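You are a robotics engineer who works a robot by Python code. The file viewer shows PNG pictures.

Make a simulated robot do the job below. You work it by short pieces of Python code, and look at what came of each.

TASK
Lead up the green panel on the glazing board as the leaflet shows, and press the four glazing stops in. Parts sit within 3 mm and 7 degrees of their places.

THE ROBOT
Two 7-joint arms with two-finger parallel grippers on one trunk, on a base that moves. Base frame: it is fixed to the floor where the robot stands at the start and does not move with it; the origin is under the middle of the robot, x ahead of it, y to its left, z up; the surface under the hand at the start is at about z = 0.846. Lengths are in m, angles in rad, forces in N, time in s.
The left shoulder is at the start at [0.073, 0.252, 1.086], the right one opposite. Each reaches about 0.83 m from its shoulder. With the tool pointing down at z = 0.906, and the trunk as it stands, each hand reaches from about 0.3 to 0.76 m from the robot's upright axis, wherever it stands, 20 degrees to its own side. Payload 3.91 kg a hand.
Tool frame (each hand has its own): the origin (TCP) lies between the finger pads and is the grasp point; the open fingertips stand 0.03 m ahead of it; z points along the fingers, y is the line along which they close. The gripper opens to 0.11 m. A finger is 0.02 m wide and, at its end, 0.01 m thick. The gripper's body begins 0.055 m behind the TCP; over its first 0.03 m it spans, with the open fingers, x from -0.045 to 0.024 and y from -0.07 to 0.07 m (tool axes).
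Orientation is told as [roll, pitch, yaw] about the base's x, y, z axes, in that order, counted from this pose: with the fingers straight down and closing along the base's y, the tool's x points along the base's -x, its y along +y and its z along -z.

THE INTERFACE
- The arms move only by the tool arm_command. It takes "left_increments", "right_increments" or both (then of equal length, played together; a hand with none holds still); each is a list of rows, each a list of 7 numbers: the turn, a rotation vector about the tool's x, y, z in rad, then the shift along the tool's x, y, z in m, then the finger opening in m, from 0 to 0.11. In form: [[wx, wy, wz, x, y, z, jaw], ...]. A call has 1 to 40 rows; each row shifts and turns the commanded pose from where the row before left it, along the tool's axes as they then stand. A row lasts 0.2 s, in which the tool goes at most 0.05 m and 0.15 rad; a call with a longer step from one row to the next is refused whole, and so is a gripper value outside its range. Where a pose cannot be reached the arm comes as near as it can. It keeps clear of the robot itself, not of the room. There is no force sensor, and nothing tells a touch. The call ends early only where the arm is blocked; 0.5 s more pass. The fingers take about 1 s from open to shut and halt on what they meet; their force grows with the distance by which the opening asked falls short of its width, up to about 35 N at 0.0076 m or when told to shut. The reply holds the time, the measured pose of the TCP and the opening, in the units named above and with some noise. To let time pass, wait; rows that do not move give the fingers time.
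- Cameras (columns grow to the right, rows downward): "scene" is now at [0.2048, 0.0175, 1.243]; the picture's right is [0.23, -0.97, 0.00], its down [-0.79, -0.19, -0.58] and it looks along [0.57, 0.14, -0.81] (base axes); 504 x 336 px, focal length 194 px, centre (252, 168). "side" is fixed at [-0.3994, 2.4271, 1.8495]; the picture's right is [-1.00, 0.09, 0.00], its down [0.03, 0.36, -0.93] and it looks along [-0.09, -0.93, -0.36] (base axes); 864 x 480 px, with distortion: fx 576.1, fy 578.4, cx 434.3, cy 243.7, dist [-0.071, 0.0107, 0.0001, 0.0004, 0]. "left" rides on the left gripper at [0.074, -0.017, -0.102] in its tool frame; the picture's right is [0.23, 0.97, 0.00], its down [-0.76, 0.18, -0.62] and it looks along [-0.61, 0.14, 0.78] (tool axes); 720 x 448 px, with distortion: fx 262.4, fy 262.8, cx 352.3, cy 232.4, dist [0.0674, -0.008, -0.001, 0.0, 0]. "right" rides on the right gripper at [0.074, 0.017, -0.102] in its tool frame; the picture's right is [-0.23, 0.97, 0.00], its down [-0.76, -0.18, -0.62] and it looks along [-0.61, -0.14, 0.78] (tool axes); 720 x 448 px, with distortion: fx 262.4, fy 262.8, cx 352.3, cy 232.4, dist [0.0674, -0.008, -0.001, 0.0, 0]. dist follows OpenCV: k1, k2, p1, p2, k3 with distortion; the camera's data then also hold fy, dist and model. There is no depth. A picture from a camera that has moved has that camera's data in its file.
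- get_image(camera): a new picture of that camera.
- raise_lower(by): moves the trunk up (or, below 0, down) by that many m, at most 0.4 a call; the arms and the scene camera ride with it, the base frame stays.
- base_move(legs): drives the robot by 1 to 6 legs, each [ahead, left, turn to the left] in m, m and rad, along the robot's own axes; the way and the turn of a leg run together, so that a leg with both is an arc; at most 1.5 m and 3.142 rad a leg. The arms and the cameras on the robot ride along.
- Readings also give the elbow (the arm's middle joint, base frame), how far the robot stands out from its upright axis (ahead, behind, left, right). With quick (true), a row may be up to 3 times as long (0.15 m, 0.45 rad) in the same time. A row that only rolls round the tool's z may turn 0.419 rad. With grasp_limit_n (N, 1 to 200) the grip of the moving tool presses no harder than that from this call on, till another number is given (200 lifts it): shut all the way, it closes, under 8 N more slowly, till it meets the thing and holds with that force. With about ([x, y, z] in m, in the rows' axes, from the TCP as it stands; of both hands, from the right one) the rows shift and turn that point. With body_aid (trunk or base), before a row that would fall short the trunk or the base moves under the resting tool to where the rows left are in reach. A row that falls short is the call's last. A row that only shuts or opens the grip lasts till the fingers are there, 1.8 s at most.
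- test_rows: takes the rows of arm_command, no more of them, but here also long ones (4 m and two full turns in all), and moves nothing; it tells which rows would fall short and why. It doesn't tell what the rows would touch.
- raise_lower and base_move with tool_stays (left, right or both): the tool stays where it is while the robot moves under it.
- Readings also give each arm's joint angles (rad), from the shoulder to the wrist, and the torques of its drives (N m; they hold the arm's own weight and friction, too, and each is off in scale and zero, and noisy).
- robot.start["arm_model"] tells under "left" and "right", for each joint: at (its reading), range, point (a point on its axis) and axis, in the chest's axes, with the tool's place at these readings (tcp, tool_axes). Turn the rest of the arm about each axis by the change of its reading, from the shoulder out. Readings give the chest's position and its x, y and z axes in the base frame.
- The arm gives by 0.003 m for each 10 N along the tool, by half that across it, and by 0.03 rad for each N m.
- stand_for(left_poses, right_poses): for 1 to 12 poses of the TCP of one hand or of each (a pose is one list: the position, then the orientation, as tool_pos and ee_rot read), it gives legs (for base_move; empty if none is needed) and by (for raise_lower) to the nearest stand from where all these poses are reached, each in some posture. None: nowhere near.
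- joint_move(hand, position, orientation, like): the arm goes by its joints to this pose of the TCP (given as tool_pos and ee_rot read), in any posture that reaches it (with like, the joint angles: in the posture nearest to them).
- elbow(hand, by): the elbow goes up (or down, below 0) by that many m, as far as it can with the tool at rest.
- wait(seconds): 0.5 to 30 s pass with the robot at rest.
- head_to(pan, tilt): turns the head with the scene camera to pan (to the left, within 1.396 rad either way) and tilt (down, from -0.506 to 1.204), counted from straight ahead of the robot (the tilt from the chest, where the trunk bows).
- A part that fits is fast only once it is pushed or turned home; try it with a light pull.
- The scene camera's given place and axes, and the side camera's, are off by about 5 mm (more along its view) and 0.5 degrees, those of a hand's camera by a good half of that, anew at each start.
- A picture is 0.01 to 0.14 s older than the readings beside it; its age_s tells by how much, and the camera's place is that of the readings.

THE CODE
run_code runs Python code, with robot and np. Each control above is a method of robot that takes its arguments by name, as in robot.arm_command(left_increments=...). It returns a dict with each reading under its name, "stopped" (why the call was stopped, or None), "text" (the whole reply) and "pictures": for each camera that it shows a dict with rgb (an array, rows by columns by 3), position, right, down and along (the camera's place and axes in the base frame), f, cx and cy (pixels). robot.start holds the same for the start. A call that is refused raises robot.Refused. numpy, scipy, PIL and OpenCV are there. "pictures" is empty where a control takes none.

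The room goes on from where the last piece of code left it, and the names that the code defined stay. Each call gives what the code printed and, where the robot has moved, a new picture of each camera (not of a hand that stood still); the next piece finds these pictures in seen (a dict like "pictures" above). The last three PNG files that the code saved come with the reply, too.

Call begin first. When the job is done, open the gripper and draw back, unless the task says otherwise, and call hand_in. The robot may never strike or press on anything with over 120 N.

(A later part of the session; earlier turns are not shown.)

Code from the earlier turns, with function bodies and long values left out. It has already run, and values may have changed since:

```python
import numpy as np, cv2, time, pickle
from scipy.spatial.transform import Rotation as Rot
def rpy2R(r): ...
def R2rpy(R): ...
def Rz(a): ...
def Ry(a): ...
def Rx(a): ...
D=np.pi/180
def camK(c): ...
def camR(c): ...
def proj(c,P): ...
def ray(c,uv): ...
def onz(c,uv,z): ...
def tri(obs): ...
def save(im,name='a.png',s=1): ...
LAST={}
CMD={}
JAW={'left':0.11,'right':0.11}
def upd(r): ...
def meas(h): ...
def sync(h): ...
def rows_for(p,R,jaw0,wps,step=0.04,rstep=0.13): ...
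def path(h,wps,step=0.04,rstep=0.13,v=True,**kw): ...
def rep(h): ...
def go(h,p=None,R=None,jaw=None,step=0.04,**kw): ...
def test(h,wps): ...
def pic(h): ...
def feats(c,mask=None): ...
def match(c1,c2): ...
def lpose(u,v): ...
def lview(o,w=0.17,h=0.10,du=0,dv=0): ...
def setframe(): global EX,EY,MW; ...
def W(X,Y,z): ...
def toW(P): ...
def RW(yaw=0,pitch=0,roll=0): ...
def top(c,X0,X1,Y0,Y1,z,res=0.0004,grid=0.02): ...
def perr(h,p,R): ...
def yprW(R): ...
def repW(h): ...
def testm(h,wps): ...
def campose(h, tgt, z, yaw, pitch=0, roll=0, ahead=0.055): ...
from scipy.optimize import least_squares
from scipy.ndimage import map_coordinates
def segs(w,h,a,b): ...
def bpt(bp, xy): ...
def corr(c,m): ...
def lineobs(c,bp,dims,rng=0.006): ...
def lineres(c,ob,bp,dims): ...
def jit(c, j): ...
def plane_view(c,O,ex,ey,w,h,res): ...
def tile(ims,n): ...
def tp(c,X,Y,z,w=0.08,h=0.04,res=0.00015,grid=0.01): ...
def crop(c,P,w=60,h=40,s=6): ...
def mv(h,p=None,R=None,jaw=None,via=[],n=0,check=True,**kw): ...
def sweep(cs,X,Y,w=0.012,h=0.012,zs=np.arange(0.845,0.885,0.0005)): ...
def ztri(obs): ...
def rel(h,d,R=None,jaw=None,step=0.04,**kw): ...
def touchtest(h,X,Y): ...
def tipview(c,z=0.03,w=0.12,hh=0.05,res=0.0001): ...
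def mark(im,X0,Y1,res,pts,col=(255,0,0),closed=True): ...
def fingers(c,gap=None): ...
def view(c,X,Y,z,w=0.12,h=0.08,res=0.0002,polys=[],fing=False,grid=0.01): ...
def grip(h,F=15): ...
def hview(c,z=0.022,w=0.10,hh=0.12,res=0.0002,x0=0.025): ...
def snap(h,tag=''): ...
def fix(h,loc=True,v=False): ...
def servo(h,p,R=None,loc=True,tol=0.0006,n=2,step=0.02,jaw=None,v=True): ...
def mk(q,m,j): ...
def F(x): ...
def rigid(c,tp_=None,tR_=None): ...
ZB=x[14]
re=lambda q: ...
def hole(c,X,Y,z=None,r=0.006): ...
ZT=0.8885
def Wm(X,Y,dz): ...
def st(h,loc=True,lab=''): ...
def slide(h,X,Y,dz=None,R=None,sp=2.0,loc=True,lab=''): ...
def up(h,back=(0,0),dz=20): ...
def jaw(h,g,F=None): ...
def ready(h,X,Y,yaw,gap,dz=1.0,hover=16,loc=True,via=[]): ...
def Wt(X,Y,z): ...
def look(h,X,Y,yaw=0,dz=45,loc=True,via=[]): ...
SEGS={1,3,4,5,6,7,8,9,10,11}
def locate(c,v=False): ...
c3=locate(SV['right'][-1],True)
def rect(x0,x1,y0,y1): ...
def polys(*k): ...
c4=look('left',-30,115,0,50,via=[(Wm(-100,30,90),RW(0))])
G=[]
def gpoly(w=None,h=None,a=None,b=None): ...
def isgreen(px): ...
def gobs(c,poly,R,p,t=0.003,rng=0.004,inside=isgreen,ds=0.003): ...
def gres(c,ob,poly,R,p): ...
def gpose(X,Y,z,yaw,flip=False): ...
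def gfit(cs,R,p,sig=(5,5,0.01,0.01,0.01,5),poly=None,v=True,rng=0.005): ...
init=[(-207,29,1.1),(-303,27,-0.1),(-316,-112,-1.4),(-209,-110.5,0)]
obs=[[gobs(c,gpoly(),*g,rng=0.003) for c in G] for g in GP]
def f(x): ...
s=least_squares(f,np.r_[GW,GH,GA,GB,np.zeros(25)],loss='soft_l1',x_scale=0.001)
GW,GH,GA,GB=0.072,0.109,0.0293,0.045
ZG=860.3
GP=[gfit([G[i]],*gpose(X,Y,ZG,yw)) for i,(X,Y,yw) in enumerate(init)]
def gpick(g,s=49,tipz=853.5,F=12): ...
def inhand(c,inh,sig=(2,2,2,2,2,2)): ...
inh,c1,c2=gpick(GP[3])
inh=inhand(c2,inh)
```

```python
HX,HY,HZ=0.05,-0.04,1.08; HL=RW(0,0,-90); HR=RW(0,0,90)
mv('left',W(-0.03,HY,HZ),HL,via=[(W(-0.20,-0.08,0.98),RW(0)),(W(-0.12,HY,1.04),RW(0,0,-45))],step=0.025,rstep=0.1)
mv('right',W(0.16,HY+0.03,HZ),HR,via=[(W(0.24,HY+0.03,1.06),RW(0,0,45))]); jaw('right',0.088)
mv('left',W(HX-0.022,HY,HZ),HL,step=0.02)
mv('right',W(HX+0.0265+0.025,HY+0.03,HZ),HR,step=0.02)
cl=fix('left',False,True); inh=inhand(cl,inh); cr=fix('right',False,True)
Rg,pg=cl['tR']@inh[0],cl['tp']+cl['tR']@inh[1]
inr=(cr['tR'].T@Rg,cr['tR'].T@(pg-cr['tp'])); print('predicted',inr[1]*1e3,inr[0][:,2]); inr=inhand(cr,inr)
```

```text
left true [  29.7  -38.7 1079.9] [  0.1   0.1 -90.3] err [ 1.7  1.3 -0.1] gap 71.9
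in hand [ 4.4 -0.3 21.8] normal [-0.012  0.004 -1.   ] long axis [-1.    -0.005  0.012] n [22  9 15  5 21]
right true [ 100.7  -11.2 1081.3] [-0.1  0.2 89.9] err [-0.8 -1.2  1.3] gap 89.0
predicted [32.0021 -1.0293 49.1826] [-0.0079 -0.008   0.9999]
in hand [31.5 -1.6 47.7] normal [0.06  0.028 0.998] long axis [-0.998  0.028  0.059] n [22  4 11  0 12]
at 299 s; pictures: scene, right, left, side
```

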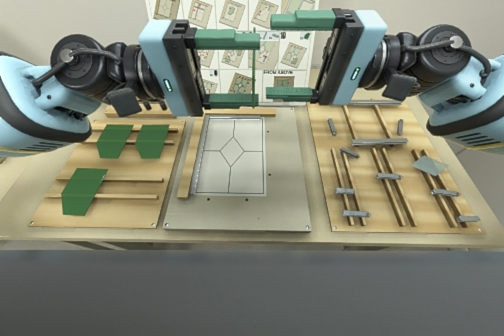

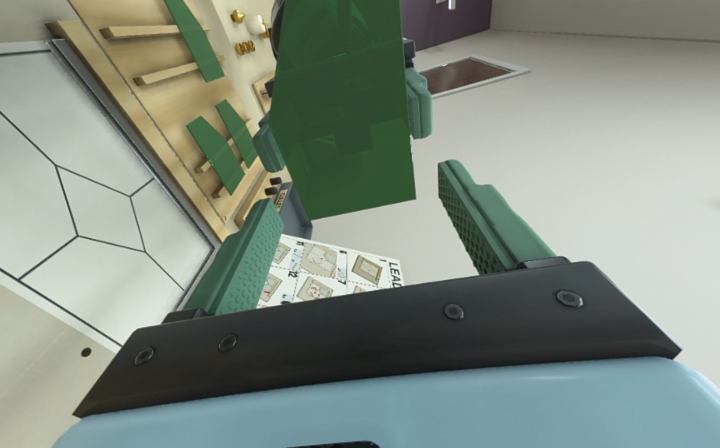

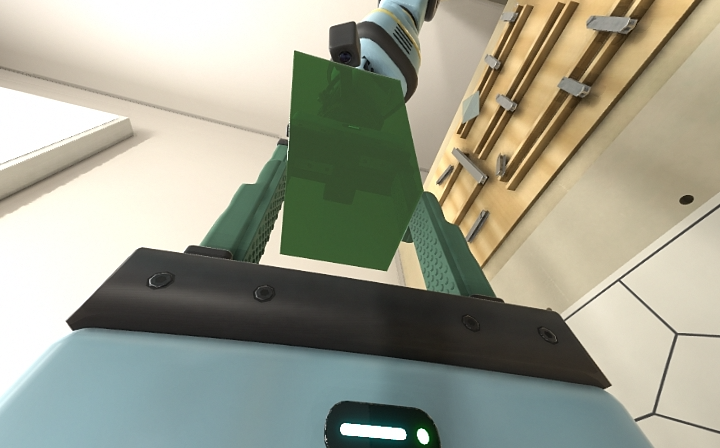

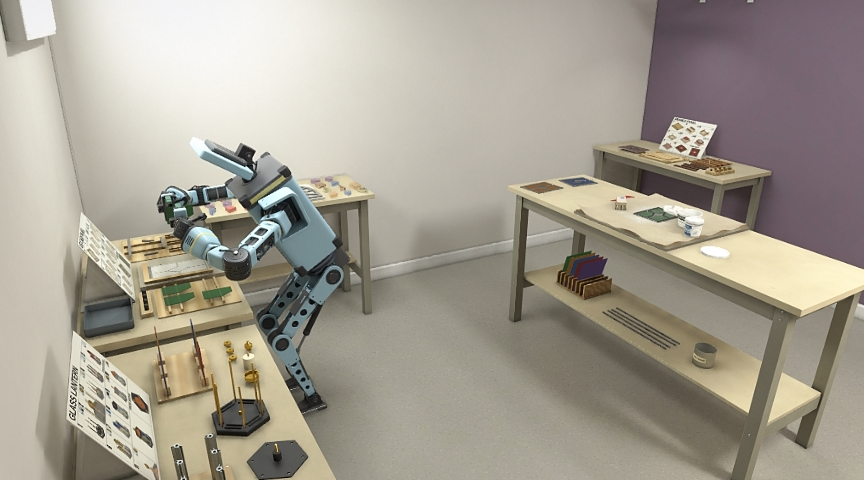

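```python
def relT(h,d,step=0.005): return go(h,CMD[h][0]+CMD[h][1]@np.array(d,float)*1e-3,step=step,v=False)
def between(giver,taker,inh):
    a=fix(giver,False); b=fix(taker,False)
    Rg,pg=a['tR']@inh[0],a['tp']+a['tR']@inh[1]
    o=(b['tR'].T@Rg,b['tR'].T@(pg-b['tp'])); print('in taker',np.round(o[1]*1e3,1),np.round(o[0][:,2],3),np.round(o[0][:,1],3)); return o,a,b
relT('right',(-2.5,-1.2,14)); o,a,b=between('left','right',inh)
relT('right',o[1]*1e3-[34.5,0,26.2],0.003); o,a,b=between('left','right',inh)
gfit([b],b['tR']@o[0],b['tp']+b['tR']@o[1],sig=(2,2,2,.3,.3,.3)); print(toW(b['tp']+b['tR']@o[1])*1e3)
inr=inhand(b,o,sig=(2,2,2,.3,.3,.3))
save(b['rgb'][:280,200:520],'a.png',3)
```

```text
in taker [35.4  0.3 35.4] [-0.008 -0.008  1.   ] [-1.     0.005 -0.008]
in taker [35.   1.6 26.6] [-0.007 -0.01   1.   ] [-1.     0.007 -0.007]
glass at [  52.9  -43.6 1080.2] yaw -0.5 normal [-1.     0.009 -0.01 ] n [[22, 2, 14, 0, 13]] rms 0.39
[  51.4726  -43.0988 1080.3281]
in hand [35.6  1.5 25.1] normal [-0.006 -0.01   1.   ] long axis [-1.    -0.001 -0.006] n [22  2 14  0 12]
at 301 s; pictures: scene, right, side, a.png
```

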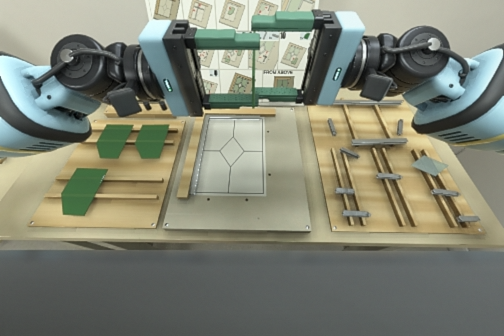

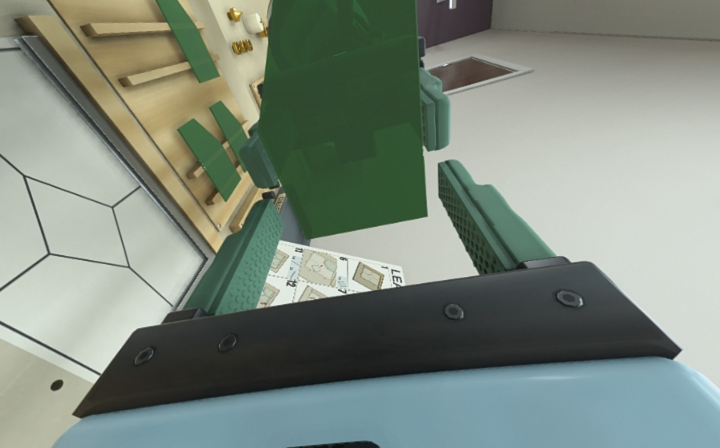

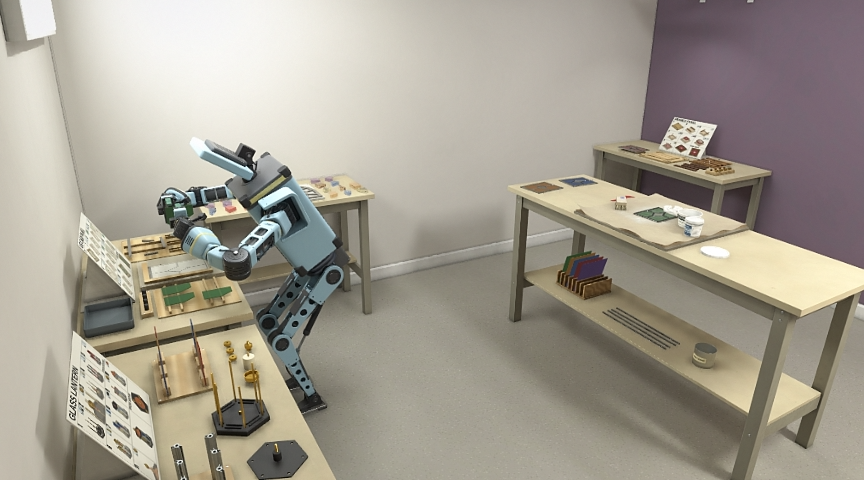

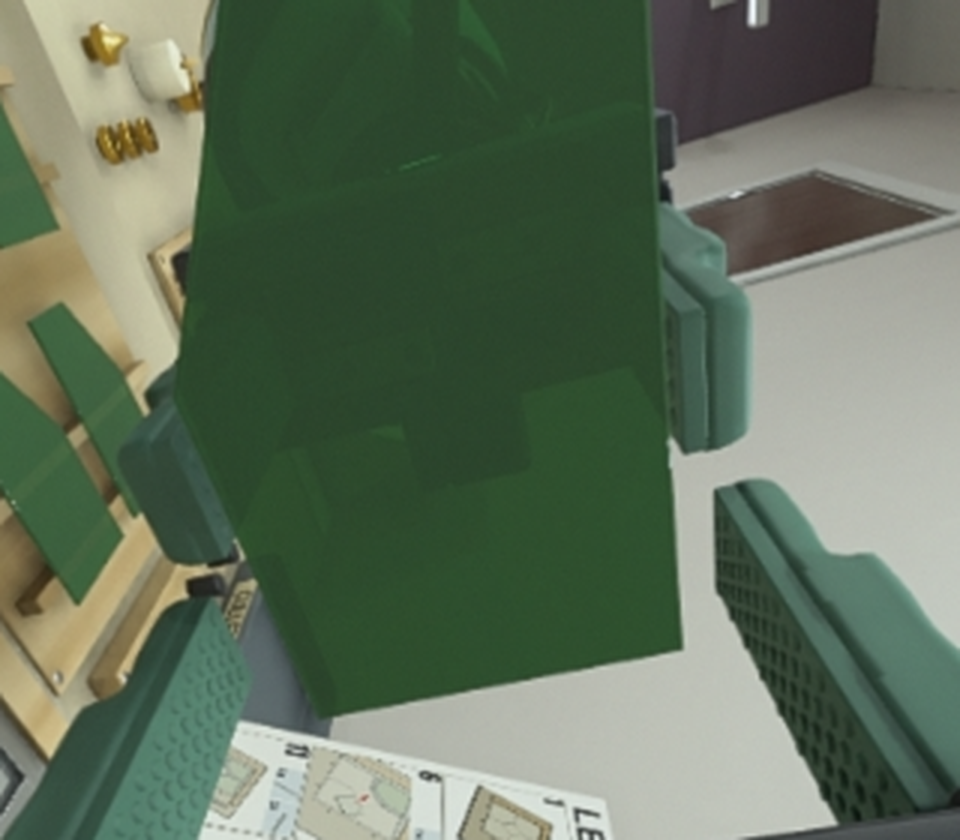

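```python
relT('right',(0,1.3,0)); grip('right',14)
print(LAST['left_finger_gap'])
assert 0.0705<LAST['right_finger_gap']<0.0735
b=fix('right',False); inr=inhand(b,o,sig=(2,2,2,.3,.3,.3))
jaw('left',0.088)
relT('left',(0,0,-20),0.006); print(LAST['right_finger_gap'])
mv('left',W(-0.27,-0.04,1.02),RW(0),via=[(W(-0.12,HY,HZ),HL),(W(-0.2,HY,1.06),RW(0,0,-30))]); jaw('left',0.11)
b=fix('right',False); inr=inhand(b,inr,sig=(2,2,2,2,2,2))
mv('right',Wm(10,40,60),RW(0),via=[(W(0.07,0.0,1.04),RW(0,0,45))],step=0.02,rstep=0.08)
b=fix('right',True,True); inr=inhand(b,inr,sig=(2,2,2,2,2,2))
```

```text
grip gap 71.6 None
0.0719
in hand [35.5 -0.4 25.4] normal [-0.007 -0.007  1.   ] long axis [-1.     0.    -0.007] n [22  1 14  0  4]
0.0716
in hand [35.2 -0.5 25.5] normal [-0.002 -0.004  1.   ] long axis [-1.     0.001 -0.002] n [22 13 14  0 12]
right true [  8.6  39.1 949.2] [-0.1  0.2  0. ] err [-1.4 -0.9  0.7] gap 71.6
in hand [35.6 -0.2 25.1] normal [ 0.003 -0.005  1.   ] long axis [-1.    -0.001  0.003] n [ 0  5 14  0 20]
at 314 s; pictures: scene, right, left, side
```

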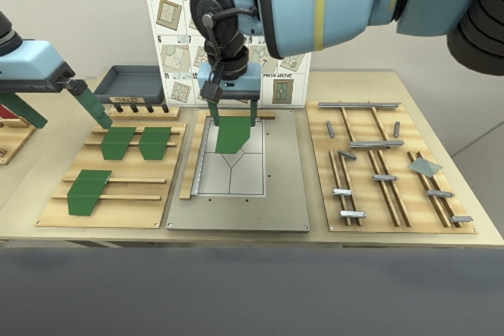

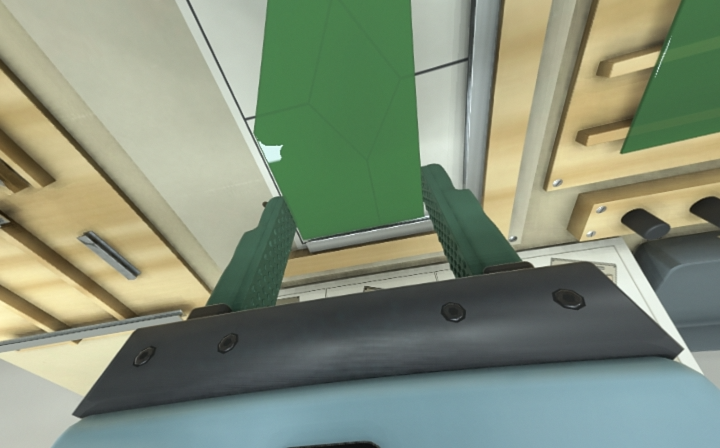

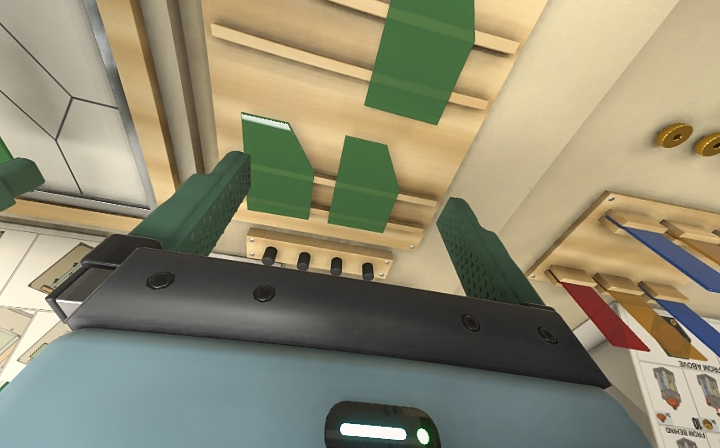

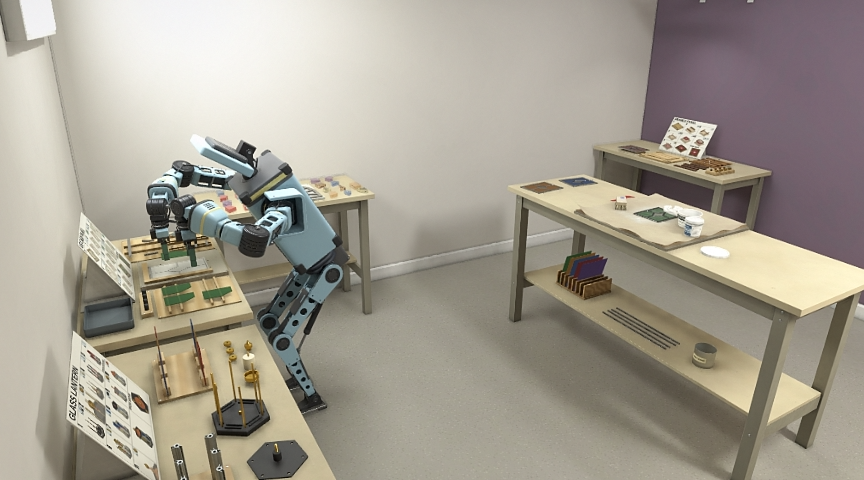

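```python
mv('right',Wm(-16,81,16),RW(0,-1.8),step=0.015)
servo('right',Wm(-16,81,11),RW(0,-1.8),n=1)
slide('right',-16,81,3,sp=3); slide('right',-16,81,0.0,sp=1.5)
jaw('right',0.078); c=fix('right')
g=gfit([c],*gpose(-16,45.5,ZB*1e3+1.5,0,True))
up('right',dz=22)
c=look('right',-15,55,0,50); g=gfit([c],*g); gfit([c],*g,sig=(5,5,5,3,3,5))
save(view(c,-0.02,0.05,ZB+0.003,0.16,0.16,0.00025))
```

```text
right servo [-16.1  81.7 899.3] [-0.2 -1.7  0. ] err [-0.1  0.7 -0.2] it 1 gap 71.6
 right tip (-15.4 82.5 2.3) lag (0.6 1.5 -0.7) ypr [-0.2 -1.6  0.1] gap 71.6
 right tip (-15.4 82.5 0.3) lag (0.6 1.5 0.3) ypr [-0.2 -1.9  0.1] gap 71.6
glass at [-15.4  47.8 860.4] yaw -0.2 normal [ 0.  0. -1.] n [[0, 13, 12, 0, 22]] rms 0.05
glass at [-15.3  48.1 860.4] yaw -0.1 normal [ 0. -0. -1.] n [[0, 19, 12, 11, 34]] rms 0.08
glass at [-15.2  48.1 861. ] yaw -0.1 normal [-0.018 -0.006 -1.   ] n [[0, 19, 12, 11, 34]] rms 0.07
at 322 s; pictures: scene, right, side, a.png
```

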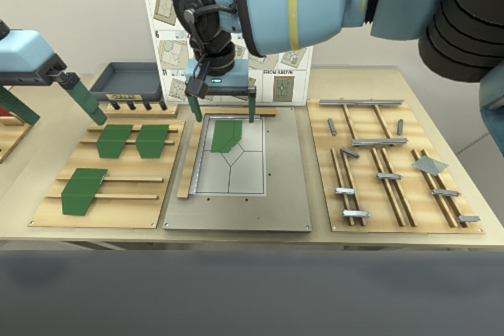

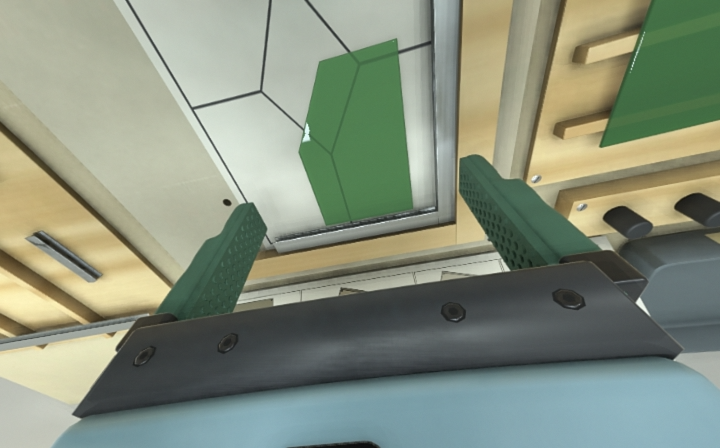

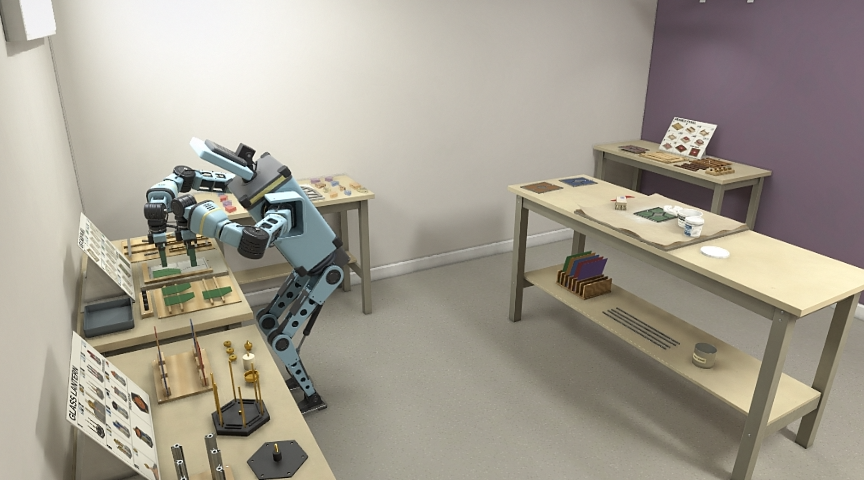

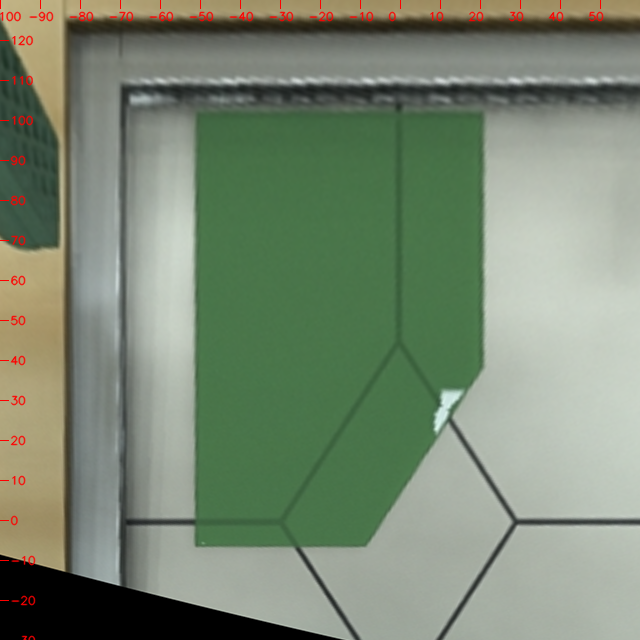

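```python
def creep(h,X,Y,inc=1.0,maxlag=1.6,loc=True,sp=1.0,v=True):
    """advance the command toward (X,Y) in steps; stop when the tip lags by more than maxlag (mm)"""
    p0=toW(CMD[h][0])[:2]*1e3; d=np.array([X,Y])-p0; L=np.linalg.norm(d); u=d/L; n=int(np.ceil(L/inc)); log=[]
    for i in range(1,n+1):
        q=p0+d*i/n; p=Wm(q[0],q[1],0); p[2]=CMD[h][0][2]; go(h,p,step=sp*1e-3,v=False); c=fix(h,loc)
        t=toW(c['tp'])*1e3; lag=(q-t[:2])@u; log.append('(%.1f,%.1f,%.1f) %.1f'%(t[0],t[1],t[2]-ZT*1e3,lag))
        if lag>maxlag: log.append('RESIST'); break
    if v: print('creep',' | '.join(log))
    return c
SEGS-={4,7,10}
ready('right',37,62,-90,0.026,dz=0.6,via=[(Wm(30,50,40),RW(-45))])
c=slide('right',14.5,62,sp=1.5)
c=creep('right',7.0,62)
g=gfit([c],*gpose(-37,48,ZB*1e3+2,0,True))
save(view(c,-0.03,0.05,ZB+0.003,0.12,0.14,0.00025,fing=True))
```

```text
ready right tip (36.7 62.1 -0.3) lag (-0.3 0.1 -0.9) ypr [-90.1  -0.1  -0.2] gap 26.0
 right tip (14.5 61.8 0.2) lag (-0.0 -0.2 -0.4) ypr [-90.1  -0.1  -0.1] gap 26.0
creep (14.4,61.8,0.1) 0.9 | (13.5,61.9,0.2) 0.9 | (12.4,61.9,0.4) 0.7 | (11.5,61.8,0.3) 0.8 | (10.5,61.6,0.3) 0.7 | (9.5,61.5,0.2) 0.6 | (8.3,62.5,0.1) 0.4 | (7.5,62.5,0.3) 0.5
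glass at [-35.5  48.7 860.9] yaw 2.2 normal [-0.  0. -1.] n [[1, 4, 2, 12, 7]] rms 0.63
at 340 s; pictures: scene, right, side, a.png
```

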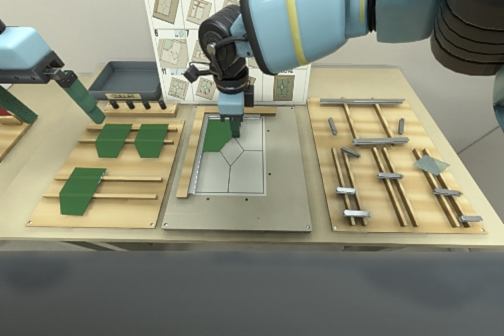

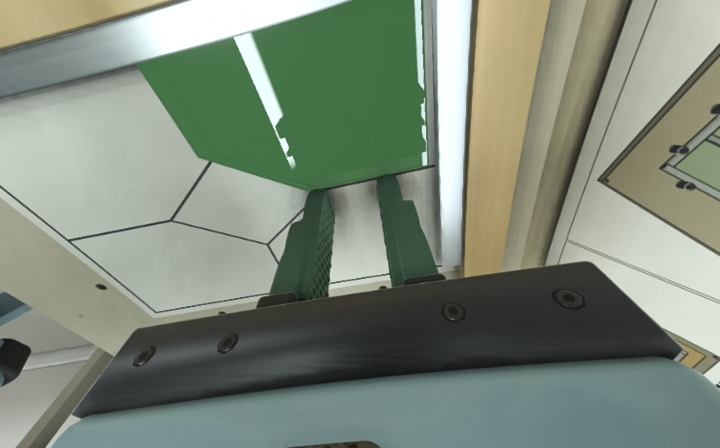

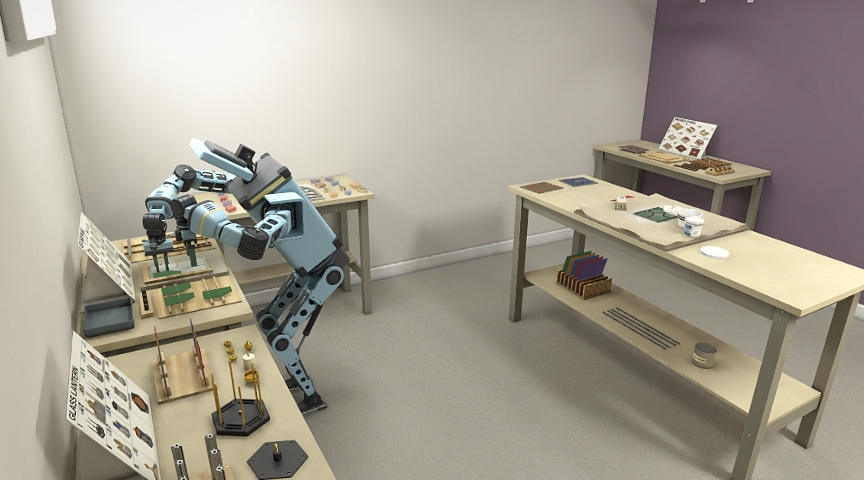

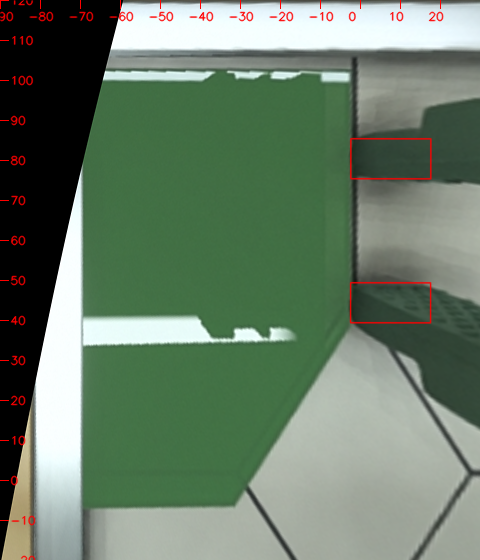

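```python
up('right',(4,0),22)
ready('right',-43,-23,0,0.004,dz=0.8,via=[(Wm(0,10,35),RW(-45))])
c=slide('right',-43,-13.5,sp=1.5)
c=creep('right',-43,-6.8)
up('right',(0,-4),22)
c=look('right',-20,60,0,50)
def gfitb(c,X,Y,yaw,flip,edges=None,z=None):
    """fit a seated pane, using only the listed edges (0 top,1 short side,2 cut,3 short end,4 long side)"""
    R,p=gpose(X,Y,ZB*1e3+2.6 if z is None else z,yaw,flip); poly=gpoly(); x=np.zeros(3)
    T=lambda x:(MW@Rz(x[2])@MW.T@R,p+MW@np.r_[x[:2],0])
    for rg in (0.004,0.002):
        o=gobs(c,poly,*T(x),rng=rg); o=o[np.isin(o[:,0].astype(int),edges)]
        s=least_squares(lambda x:np.r_[gres(c,o,poly,*T(x))/0.3,x/[.005,.005,.05]],x,loss='soft_l1',x_scale=[.001,.001,.01]); x=s.x
    print('pane (%.1f %.1f) yaw %.1f'%(X+x[0]*1e3,Y+x[1]*1e3,yaw+x[2]/D),np.bincount(o[:,0].astype(int),minlength=5),'rms %.2f'%(s.fun[:-3].std()*0.3)); return T(x)
gfitb(c,-37.5,56,0,True,[1,2,3])
save(view(c,-0.03,0.055,ZB+0.004,0.12,0.14,0.0002))
```

```text
ready right tip (-42.8 -22.3 1.6) lag (0.2 0.7 0.8) ypr [0.1 0.1 0. ] gap 4.0
 right tip (-42.7 -12.0 1.1) lag (0.3 1.5 0.3) ypr [ 0.1  0.1 -0. ] gap 4.0
creep (-42.7,-11.0,1.2) -1.6 | (-42.7,-9.8,1.3) -1.7 | (-42.9,-8.8,0.5) -1.8 | (-42.9,-8.3,0.5) -1.3 | (-42.9,-8.3,0.5) -0.4 | (-42.9,-8.2,1.0) 0.4 | (-42.9,-8.0,0.6) 1.2
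pane (-38.4 56.6) yaw -0.3 [ 0  0 10  0  0] rms 0.05
at 356 s; pictures: scene, right, side, a.png
```

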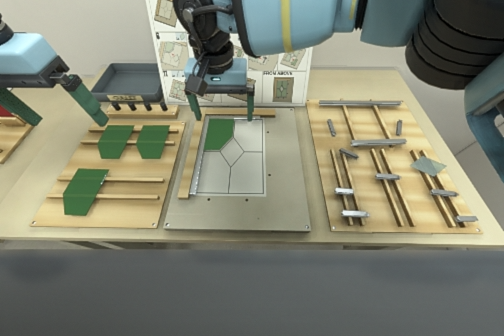

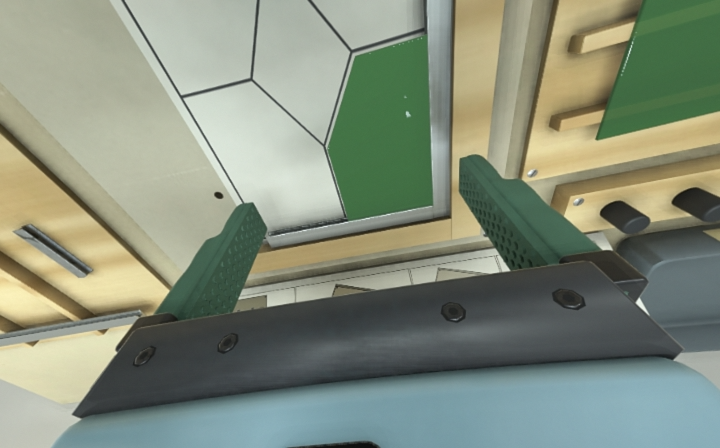

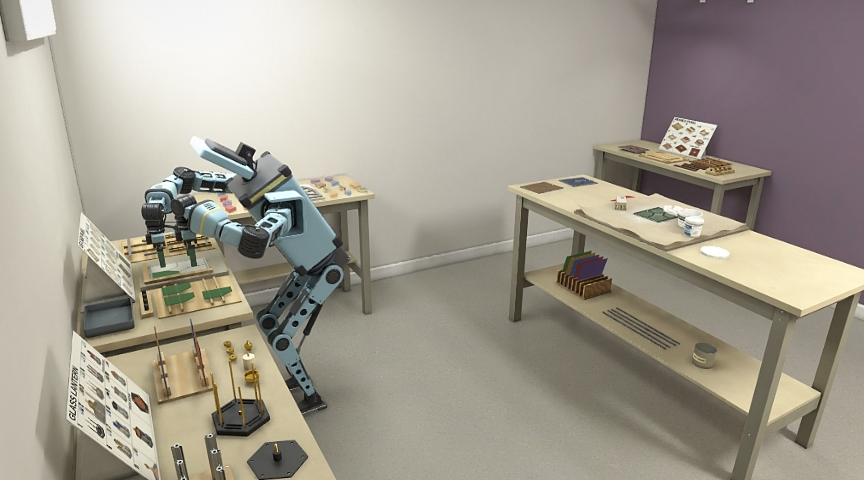

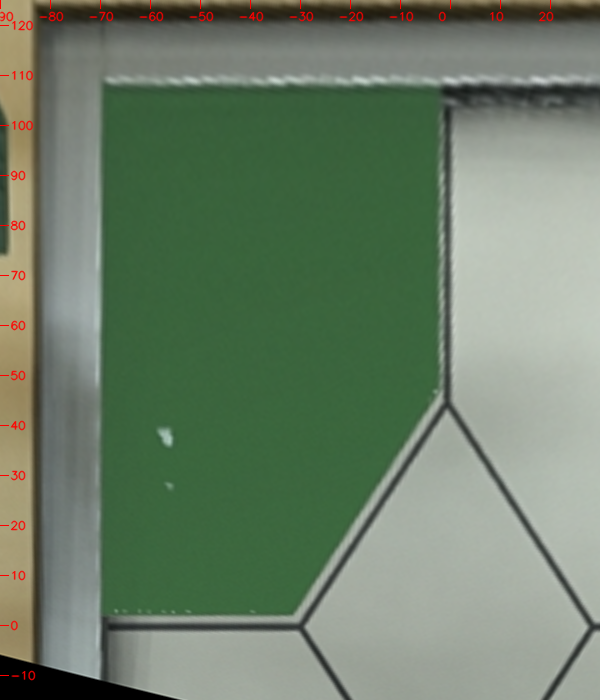

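```python
CV=[]
for X,Y,z,yw,pt in [(200,-60,915,-60,0),(255,-100,905,0,0),(330,-110,905,0,0),(400,-110,905,-40,0),(475,-105,905,0,0),(470,-110,910,35,0),(470,-20,905,0,0),(440,130,900,0,0),(400,80,905,-70,0),(270,125,900,0,0),(285,35,905,0,0),(235,20,905,-70,0),(350,-10,905,30,0)]:
    try: mv('right',Wt(X,Y,z),RW(yw,pt)); CV.append(snap('right'))
    except RuntimeError: print('skip',X,Y)
from scipy.spatial import ConvexHull
CW,CH=0.009,0.0074
def came_poly(kind,w=None):
    w=(w or CW)/2
    if kind=='h': L=0.0385; return np.array([(L/2,-w),(L/2,w),(-L/2+w*0.543,w),(-L/2,0),(-L/2+w*0.543,-w)])     # +x: square end
    if kind=='v': L=0.0595; return np.array([(L/2,-w),(L/2,w),(-L/2+w*0.297,w),(-L/2,0),(-L/2+w*0.297,-w)])
    if kind=='d': L=0.0538; return np.array([(L/2,0),(L/2-w*1.533,w),(-L/2+w*0.652,w),(-L/2,0),(-L/2+w*0.543,-w),(L/2-w*0.297,-w)])  # +x: acute end, +y: diamond side
def prism(poly,t): return np.r_[np.c_[poly,np.full(len(poly),t/2)],np.c_[poly,np.full(len(poly),-t/2)]]
def yel(px): return (px[...,0]-px[...,2])/(px.sum(-1)+20)
def sobs(c,V,rng=0.003,score=yel,dmin=0.05):
    q=(V-c['position'])@camR(c).T
    if q[:,2].min()<0.03: return []
    hull=ConvexHull(q[:,:2]/q[:,2:]).vertices; im=c['rgb'].astype(float); out=[]; cen=V.mean(0)
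    for i,j in zip(hull,np.roll(hull,-1)):
        A,B=V[i],V[j]; n=np.cross(B-A,A-c['position']); n/=np.linalg.norm(n); sg=-np.sign(n@(cen-A)); n*=sg
        L=np.linalg.norm(B-A); m=max(1,int(L/0.002))
        for s in (np.arange(m)+0.5)/m:
            uv=proj(c,A+(B-A)*s+np.linspace(-rng,rng,31)[:,None]*n)
            if uv[:,0].min()<1 or uv[:,0].max()>718 or uv[:,1].min()<1 or uv[:,1].max()>300: continue
            px=np.stack([map_coordinates(im[...,k],[uv[:,1],uv[:,0]],order=1) for k in range(3)],1); r=score(px)
            if (px[:,1]>1.15*px[:,0]+4).any(): continue
            lo=r[:14].min(); hi=np.median(r[-5:])
            if hi-lo<dmin: continue
            th=(lo+hi)/2; k=30-np.argmax(r[::-1]<th)
            if k>=30: continue
            f=(th-r[k])/(r[k+1]-r[k]); out.append((i,j,sg,*ray(c,uv[k]+f*(uv[k+1]-uv[k]))[0]))
    return np.array(out)
def sres(c,o,V):
    if len(o)==0: return np.zeros(0)
    A=V[o[:,0].astype(int)]; B=V[o[:,1].astype(int)]; n=np.cross(B-A,A-c['position']); n*=o[:,2:3]/np.linalg.norm(n,axis=1,keepdims=True)
    return (n*o[:,3:]).sum(1)*np.linalg.norm((A+B)/2-c['position'],axis=1)*1e3
def cpose(X,Y,z,yaw,tilt=0,roll=0): return MW@Rz(yaw*D)@Ry(tilt*D)@Rx(roll*D),W(X*1e-3,Y*1e-3,z*1e-3)
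def cfit(cs,V0,x0,sig=(5,5,5,10,20,3),rngs=(0.004,0.003,0.002,0.002),v=True,**kw):
    x0=np.array(x0,float); x=x0.copy(); VV=lambda x:(lambda R,p:V0@R.T+p)(*cpose(*x))
    for rg in rngs:
        ob=[sobs(c,VV(x),rg,**kw) for c in cs]
        s=least_squares(lambda x:np.concatenate([sres(c,o,VV(x))/0.5 for c,o in zip(cs,ob)]+[(x-x0)/sig]),x,loss='soft_l1'); x=s.x
    if v: print(np.round(x,1),[len(o) for o in ob],'rms %.2f mean %.2f'%(s.fun[:-6].std()*0.5,np.median(s.fun[:-6])*0.5))
    return x
def wire(c,V,P=None,w=80,h=50,s=5):
    P=V.mean(0) if P is None else P; im=crop(c,P,w,h,s).copy()
    d=P-c['position']; dist=np.linalg.norm(d); d/=dist; ex=np.cross(d,[0,0,1]); ex/=np.linalg.norm(ex); ey=np.cross(d,ex)
    Q=V-c['position']; Q=Q*(dist/(Q@d))[:,None]; q=np.c_[Q@ex*1e3+w/2,Q@ey*1e3+h/2]*s; n=len(V)//2
    for k,col in ((q[:n],(255,0,0)),(q[n:],(0,0,255))): cv2.polylines(im,[np.round(k*16).astype(np.int32)],True,col,1,cv2.LINE_AA,4)
    return im
C0={'hA':('h',(246,-107,862.6,-3,0,0)),'hB':('h',(474,-160,859,0,25,0)),'d1':('d',(257,-155,862.6,-2,0,0)),'d2':('d',(354,-67,862.6,-3,0,0)),'d3':('d',(458,-106,862.6,-7,0,0)),'d4':('d',(284,-2,859,-18,18,0)),'vA':('v',(264,92,851.5,-88,0,0)),'vB':('v',(445,94,851.5,66,0,0))}
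CP={}; ims=[]
for k,(kind,x0) in C0.items():
    V0=prism(came_poly(kind),CH); R,p=cpose(*x0)
    cs=[c for c in CV if np.linalg.norm(c['position']-p)<0.26 and 0<proj(c,p)[1]<230 and 0<proj(c,p)[0]<720]
    print(k,end=' '); CP[k]=cfit(cs,V0,x0); R,p=cpose(*CP[k]); V=V0@R.T+p
    cs.sort(key=lambda c:-len(sobs(c,V,0.002))); ims+=[wire(c,V,w=70,h=56,s=4) for c in (cs+cs)[:3]]
save(tile(ims,6))
```

```text
FAR OFF
right at [ 0.5609 -0.348   0.9379] rpy [-0.1 -0.1 55.5] err mm [ 1.8  2.5 -2.1] deg [ 0.02 -0.08 -2.89] gap 0.11
t: 366.2
left_tool_pos: [0.3286, 0.3588, 1.0213]
left_ee_rot: [-0.002, 0.0, 0.41]
left_finger_gap: 0.1097
left_joint angles: [2.142, 1.089, -1.204, 1.983, -1.391, 1.923, -2.227]
left_joint torques: [17.06, -1.13, 6.87, -0.82, -0.05, 0.03, 0.18]
left_elbow: [0.062, 0.4727, 1.0991]
right_tool_pos: [0.5609, -0.348, 0.9379]
right_ee_rot: [-0.001, -0.001, 0.968]
right_finger_gap: 0.11
right_joint angle
skip 470 -110
hA [ 247.3 -104.5  862.3   -4.4    1.5    2.1] [49, 50, 43, 48, 50] rms 0.64 mean -0.04
hB [ 473.6 -160.   863.8    0.7    1.1   -0.3] [49, 33, 50] rms 0.31 mean 0.23
d1 [ 258.5 -153.6  862.1   -2.4   -0.    -4.9] [43, 62, 62, 62] rms 0.49 mean -0.04
d2 [353.9 -66.6 862.6  -2.8   0.6  -5.2] [24, 62, 62, 44, 47, 39, 62] rms 0.38 mean 0.04
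d3 [ 458.8 -104.8  863.4   -6.2    1.3  -10.1] [62, 62, 62] rms 0.41 mean 0.16
d4 [283.8  -0.2 857.7 -11.3  21.5  -8.3] [62, 60, 60, 62] rms 0.45 mean 0.16
vA [264.3  94.5 849.5 -87.8  -3.2  -7.5] [29, 72, 72, 61] rms 0.52 mean 0.02
vB [449.4  95.  847.9  65.3   1.1   3.4] [71, 72] rms 0.31 mean 0.05
at 381 s; pictures: scene, right, side, a.png
```

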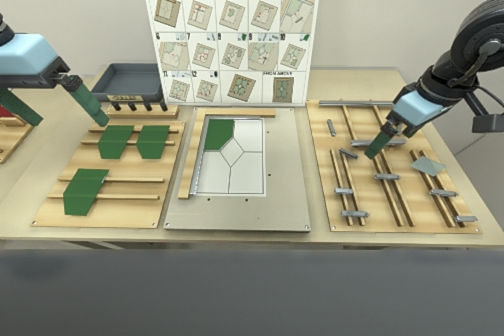

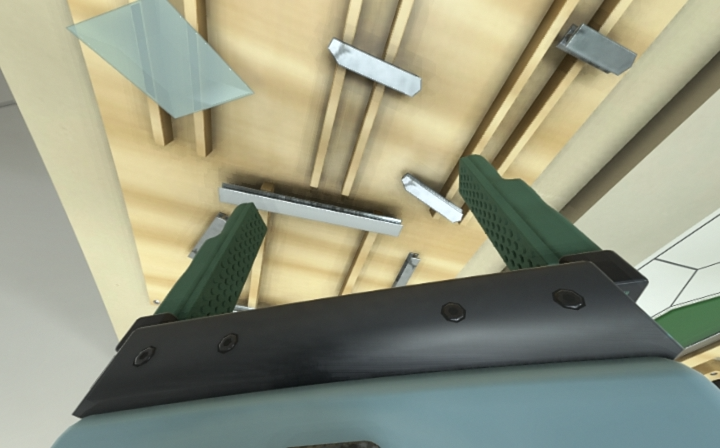

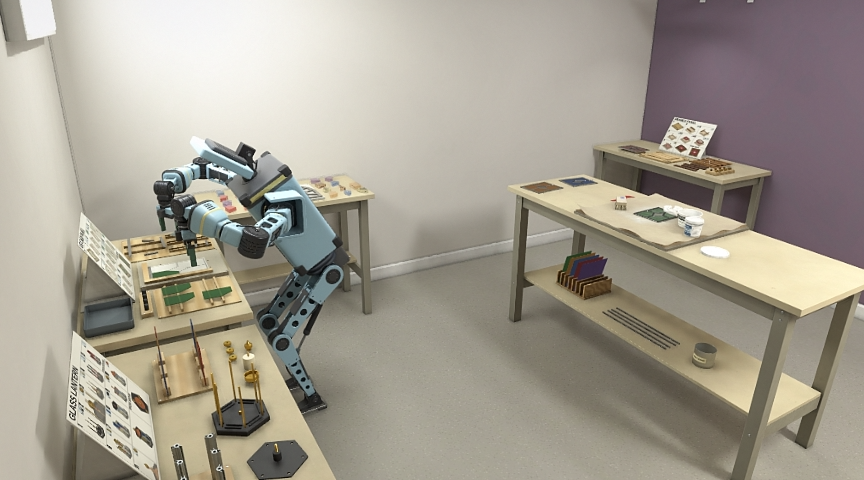

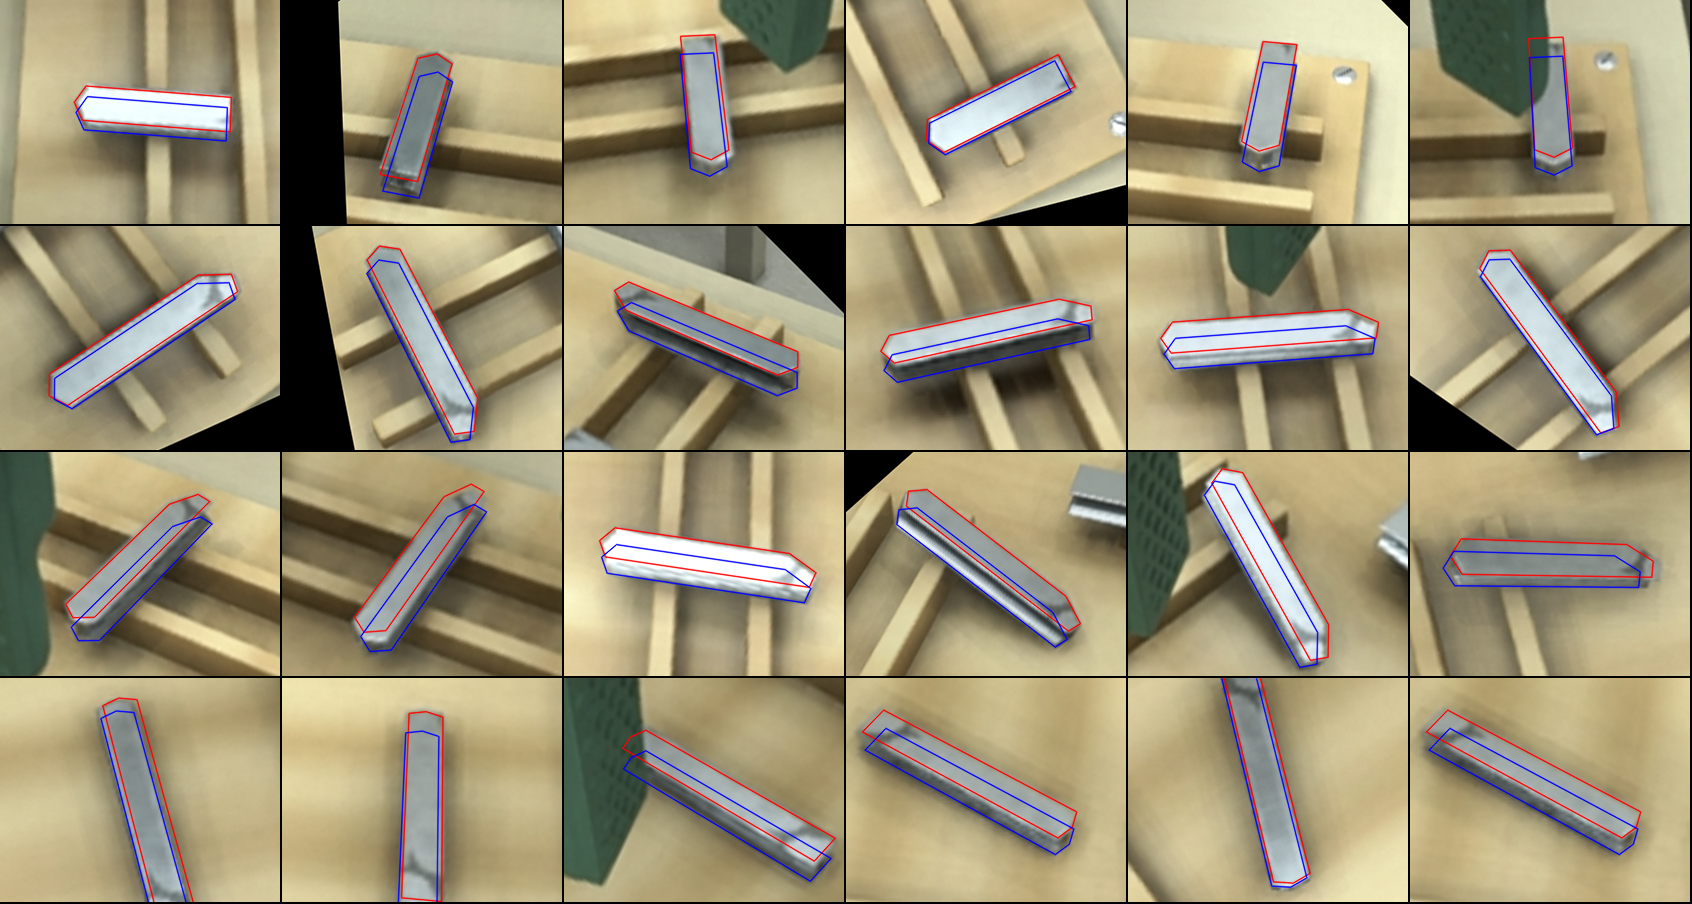

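```python
for k,(kind,x0) in C0.items():
    V0=prism(came_poly(kind),CH); x0=CP[k].copy(); x0[5]=0
    if k!='d4': x0[4]=0
    if k[0]=='v': x0[2]=850.3
    R,p=cpose(*x0); cs=[c for c in CV if np.linalg.norm(c['position']-p)<0.3 and 0<proj(c,p)[1]<230 and 0<proj(c,p)[0]<720]
    print(k,end=' '); CP[k]=cfit(cs,V0,x0,sig=(3,3,1,5,5 if k=='d4' else 0.01,1 if k=='d4' else 0.01),rngs=(0.003,0.002,0.002))
mv('right',Wt(247,-104,900),RW(-94),via=[(Wt(300,-50,910),RW(-30))])
print(LAST['right_joint angles'])
def yawpath(X,Y,y0,y1,z=900): 
    n=max(1,int(abs(y1-y0)/60)+1); return [(Wt(X,Y,z),RW(y0+(y1-y0)*(i+1)/n)) for i in range(n)]
for X,Y in [(-49,-20),(20,76)]:
    for y1 in (90,60,-270,-240,-180):
        print(X,Y,y1,testm('right',[(Wt(X,Y,900),RW(-94))]+yawpath(X,Y,-94,y1)+[(Wm(X,Y,0),RW(y1))])[:150])
```

```text
hA [ 247.3 -104.4  862.4   -4.4    0.     0. ] [48, 50, 43, 50, 50] rms 0.63 mean -0.01
hB [ 473.6 -160.   863.7    0.6    0.    -0. ] [49, 33, 50] rms 0.32 mean 0.22
d1 [ 258.6 -153.7  862.2   -2.3    0.    -0. ] [52, 62, 62, 62] rms 0.57 mean 0.09
d2 [353.9 -66.5 862.6  -3.1   0.   -0. ] [25, 62, 62, 44, 48, 39, 62] rms 0.40 mean 0.14
d3 [ 458.8 -104.4  862.6   -6.7    0.    -0. ] [61, 62, 62, 62, 59] rms 0.47 mean 0.23
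d4 [283.7  -0.3 857.9 -11.8  20.3  -7.8] [62, 49, 60, 58, 62] rms 0.45 mean 0.19
vA [264.4  94.6 849.2 -87.7  -0.   -0. ] [29, 72, 72, 61] rms 0.58 mean 0.21
vB [449.3  95.3 848.6  65.6   0.    0. ] [68, 72, 69] rms 0.35 mean 0.14
[2.532, 0.864, -1.929, 2.323, -1.391, 1.375, -0.087]
-49 -20 90 right hand would fall short: row 5, 6 (row 5: joint 7 at its end (1 is at the shoulder); short by 0.0 m and 0.227 rad; another posture of the arm reac
-49 -20 60 every row is in reach
-49 -20 -270 every row is in reach
-49 -20 -240 every row is in reach
-49 -20 -180 every row is in reach
20 76 90 right hand would fall short: row 5, 6 (row 5: joint 7 at its end (1 is at the shoulder); short by 0.0 m and 0.541 rad; another posture of the arm reac
20 76 60 right hand would fall short: row 5 (row 5: joint 7 at its end (1 is at the shoulder); short by 0.03 m and 0.017 rad; another posture of the arm reache
20 76 -270 every row is in reach
20 76 -240 every row is in reach
20 76 -180 every row is in reach
at 385 s; pictures: scene, right, side
```

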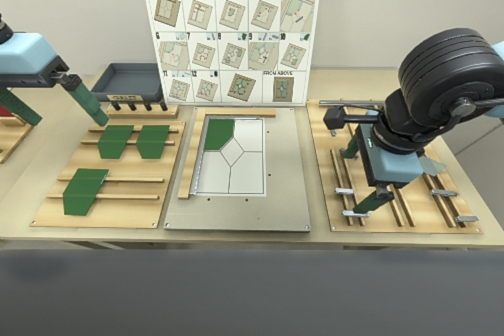

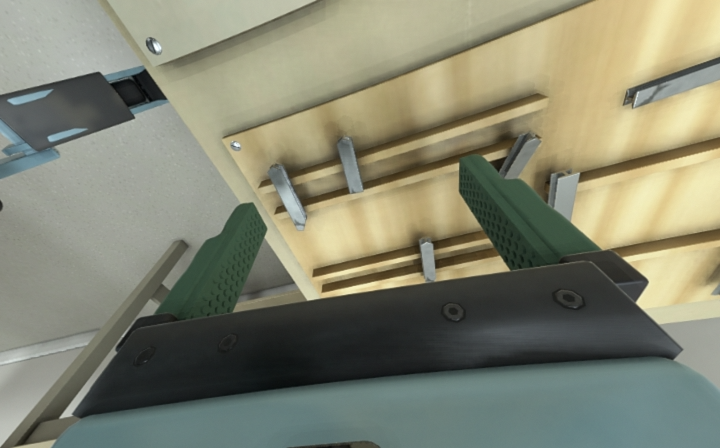

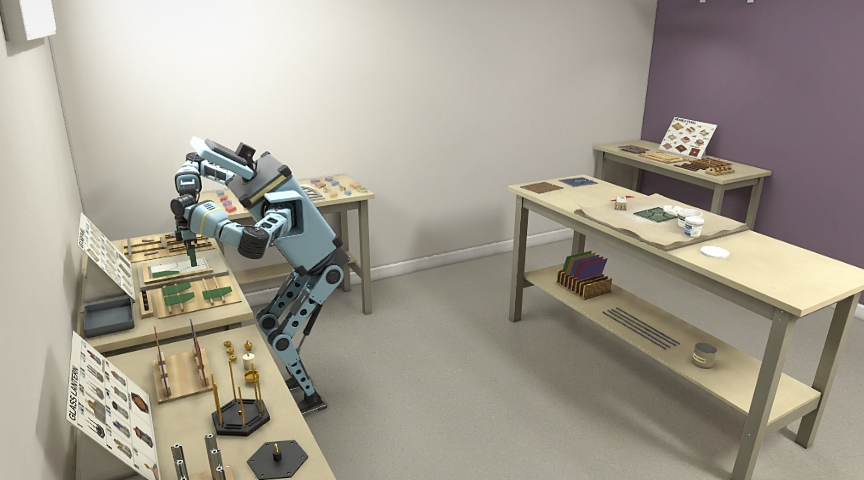

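```python
def yawvia(h,p,yaw,y0=None):
    """waypoints from the present pose to p, turning the long way if needed (yaw is unwrapped)"""
    y0=YAW[h] if y0 is None else y0; p0=CMD[h][0]; n=int(abs(yaw-y0)//80)+1
    return [(p0+(p-p0)*i/n,RW(y0+(yaw-y0)*i/n)) for i in range(1,n)]
YAW={'right':-94.,'left':0.}
def fly(h,p,yaw,pitch=0,step=0.03,**kw):
    r=mv(h,p,RW(yaw,pitch),via=yawvia(h,p,yaw),step=step,**kw); YAW[h]=yaw; return r
def ready(h,X,Y,yaw,gap,dz=1.0,hover=16,loc=True):
    R=RW(yaw)
    if CMD[h][0][2]<ZT+0.0195: rel(h,(0,0,(ZT+0.022-CMD[h][0][2])*1e3),step=0.012)
    fly(h,Wm(X,Y,hover+6),yaw); jaw(h,gap)
    servo(h,Wm(X,Y,hover),R,loc,tol=0.0008,n=1,v=False)
    go(h,Wm(X,Y,dz+2.5),step=0.006,v=False); c=fix(h,loc); e=c['tp']-CMD[h][0]
    if np.linalg.norm(e)>0.003: print('ready: off',e@MW*1e3); rel(h,(0,0,12)); raise RuntimeError('ready')
    CMD[h]=(CMD[h][0]+0.8*e,CMD[h][1]); go(h,Wm(X,Y,dz),step=0.003,v=False); return st(h,loc,'ready')
def look(h,X,Y,yaw=0,dz=45,loc=True):
    fly(h,Wm(X,Y,dz),yaw)
    if JAW[h]<0.109: jaw(h,0.11)
    return fix(h,loc)
def cpick(h,key,yaw,tipz,along=0,gap=0.022,F=12):
    kind=C0[key][0]; x=CP[key]; V0=prism(came_poly(kind),CH); u=np.array([np.cos(x[3]*D),np.sin(x[3]*D)])
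    X,Y=x[:2]+along*u
    fly(h,Wt(X,Y,885),yaw); jaw(h,gap)
    c=servo(h,Wt(X,Y,x[2]+12),RW(yaw),loc=False,n=1)
    x=cfit([c],V0,x,sig=(1.5,1.5,0.01,0.5,0.01,0.01),rngs=(0.003,0.002)); X,Y=x[:2]+along*u
    CMD[h]=(c['tp'],CMD[h][1]); go(h,Wt(X,Y,tipz),step=0.005,v=False); fix(h,False,True)
    grip(h,F); c1=fix(h,False,True)
    rel(h,(0,0,25),step=0.006); c2=fix(h,False)
    zt=(c1['tp'][2]*1e3-x[2]-CH*500)*1e-3
    print('top face at tool z %.1f'%(zt*1e3))
    save(tile([hview(c1,zt,0.05,0.09,0.000125,0.005),hview(c2,zt,0.05,0.09,0.000125,0.005)],2)); return c1,c2
c1,c2=cpick('right','hA',-94.4,858.6)
```

```text
right servo [ 247.2 -105.5  904.1] [-94.3   0.1   0.2] err [-0.1 -1.1 -0.3] it 1 gap 21.9
[ 247.1 -104.5  862.4   -4.3    0.     0. ] [50] rms 0.29 mean 0.34
right true [ 246.9 -105.3  889. ] [-94.2   0.1   0. ] err [-0.2 -0.8  0.4] gap 21.9
grip gap 8.7 None
right true [ 246.6 -105.3  889. ] [-94.2   0.1   0.1] err [-0.5 -0.8  0.4] gap 8.7
top face at tool z 22.9
at 395 s; pictures: scene, right, side, a.png
```

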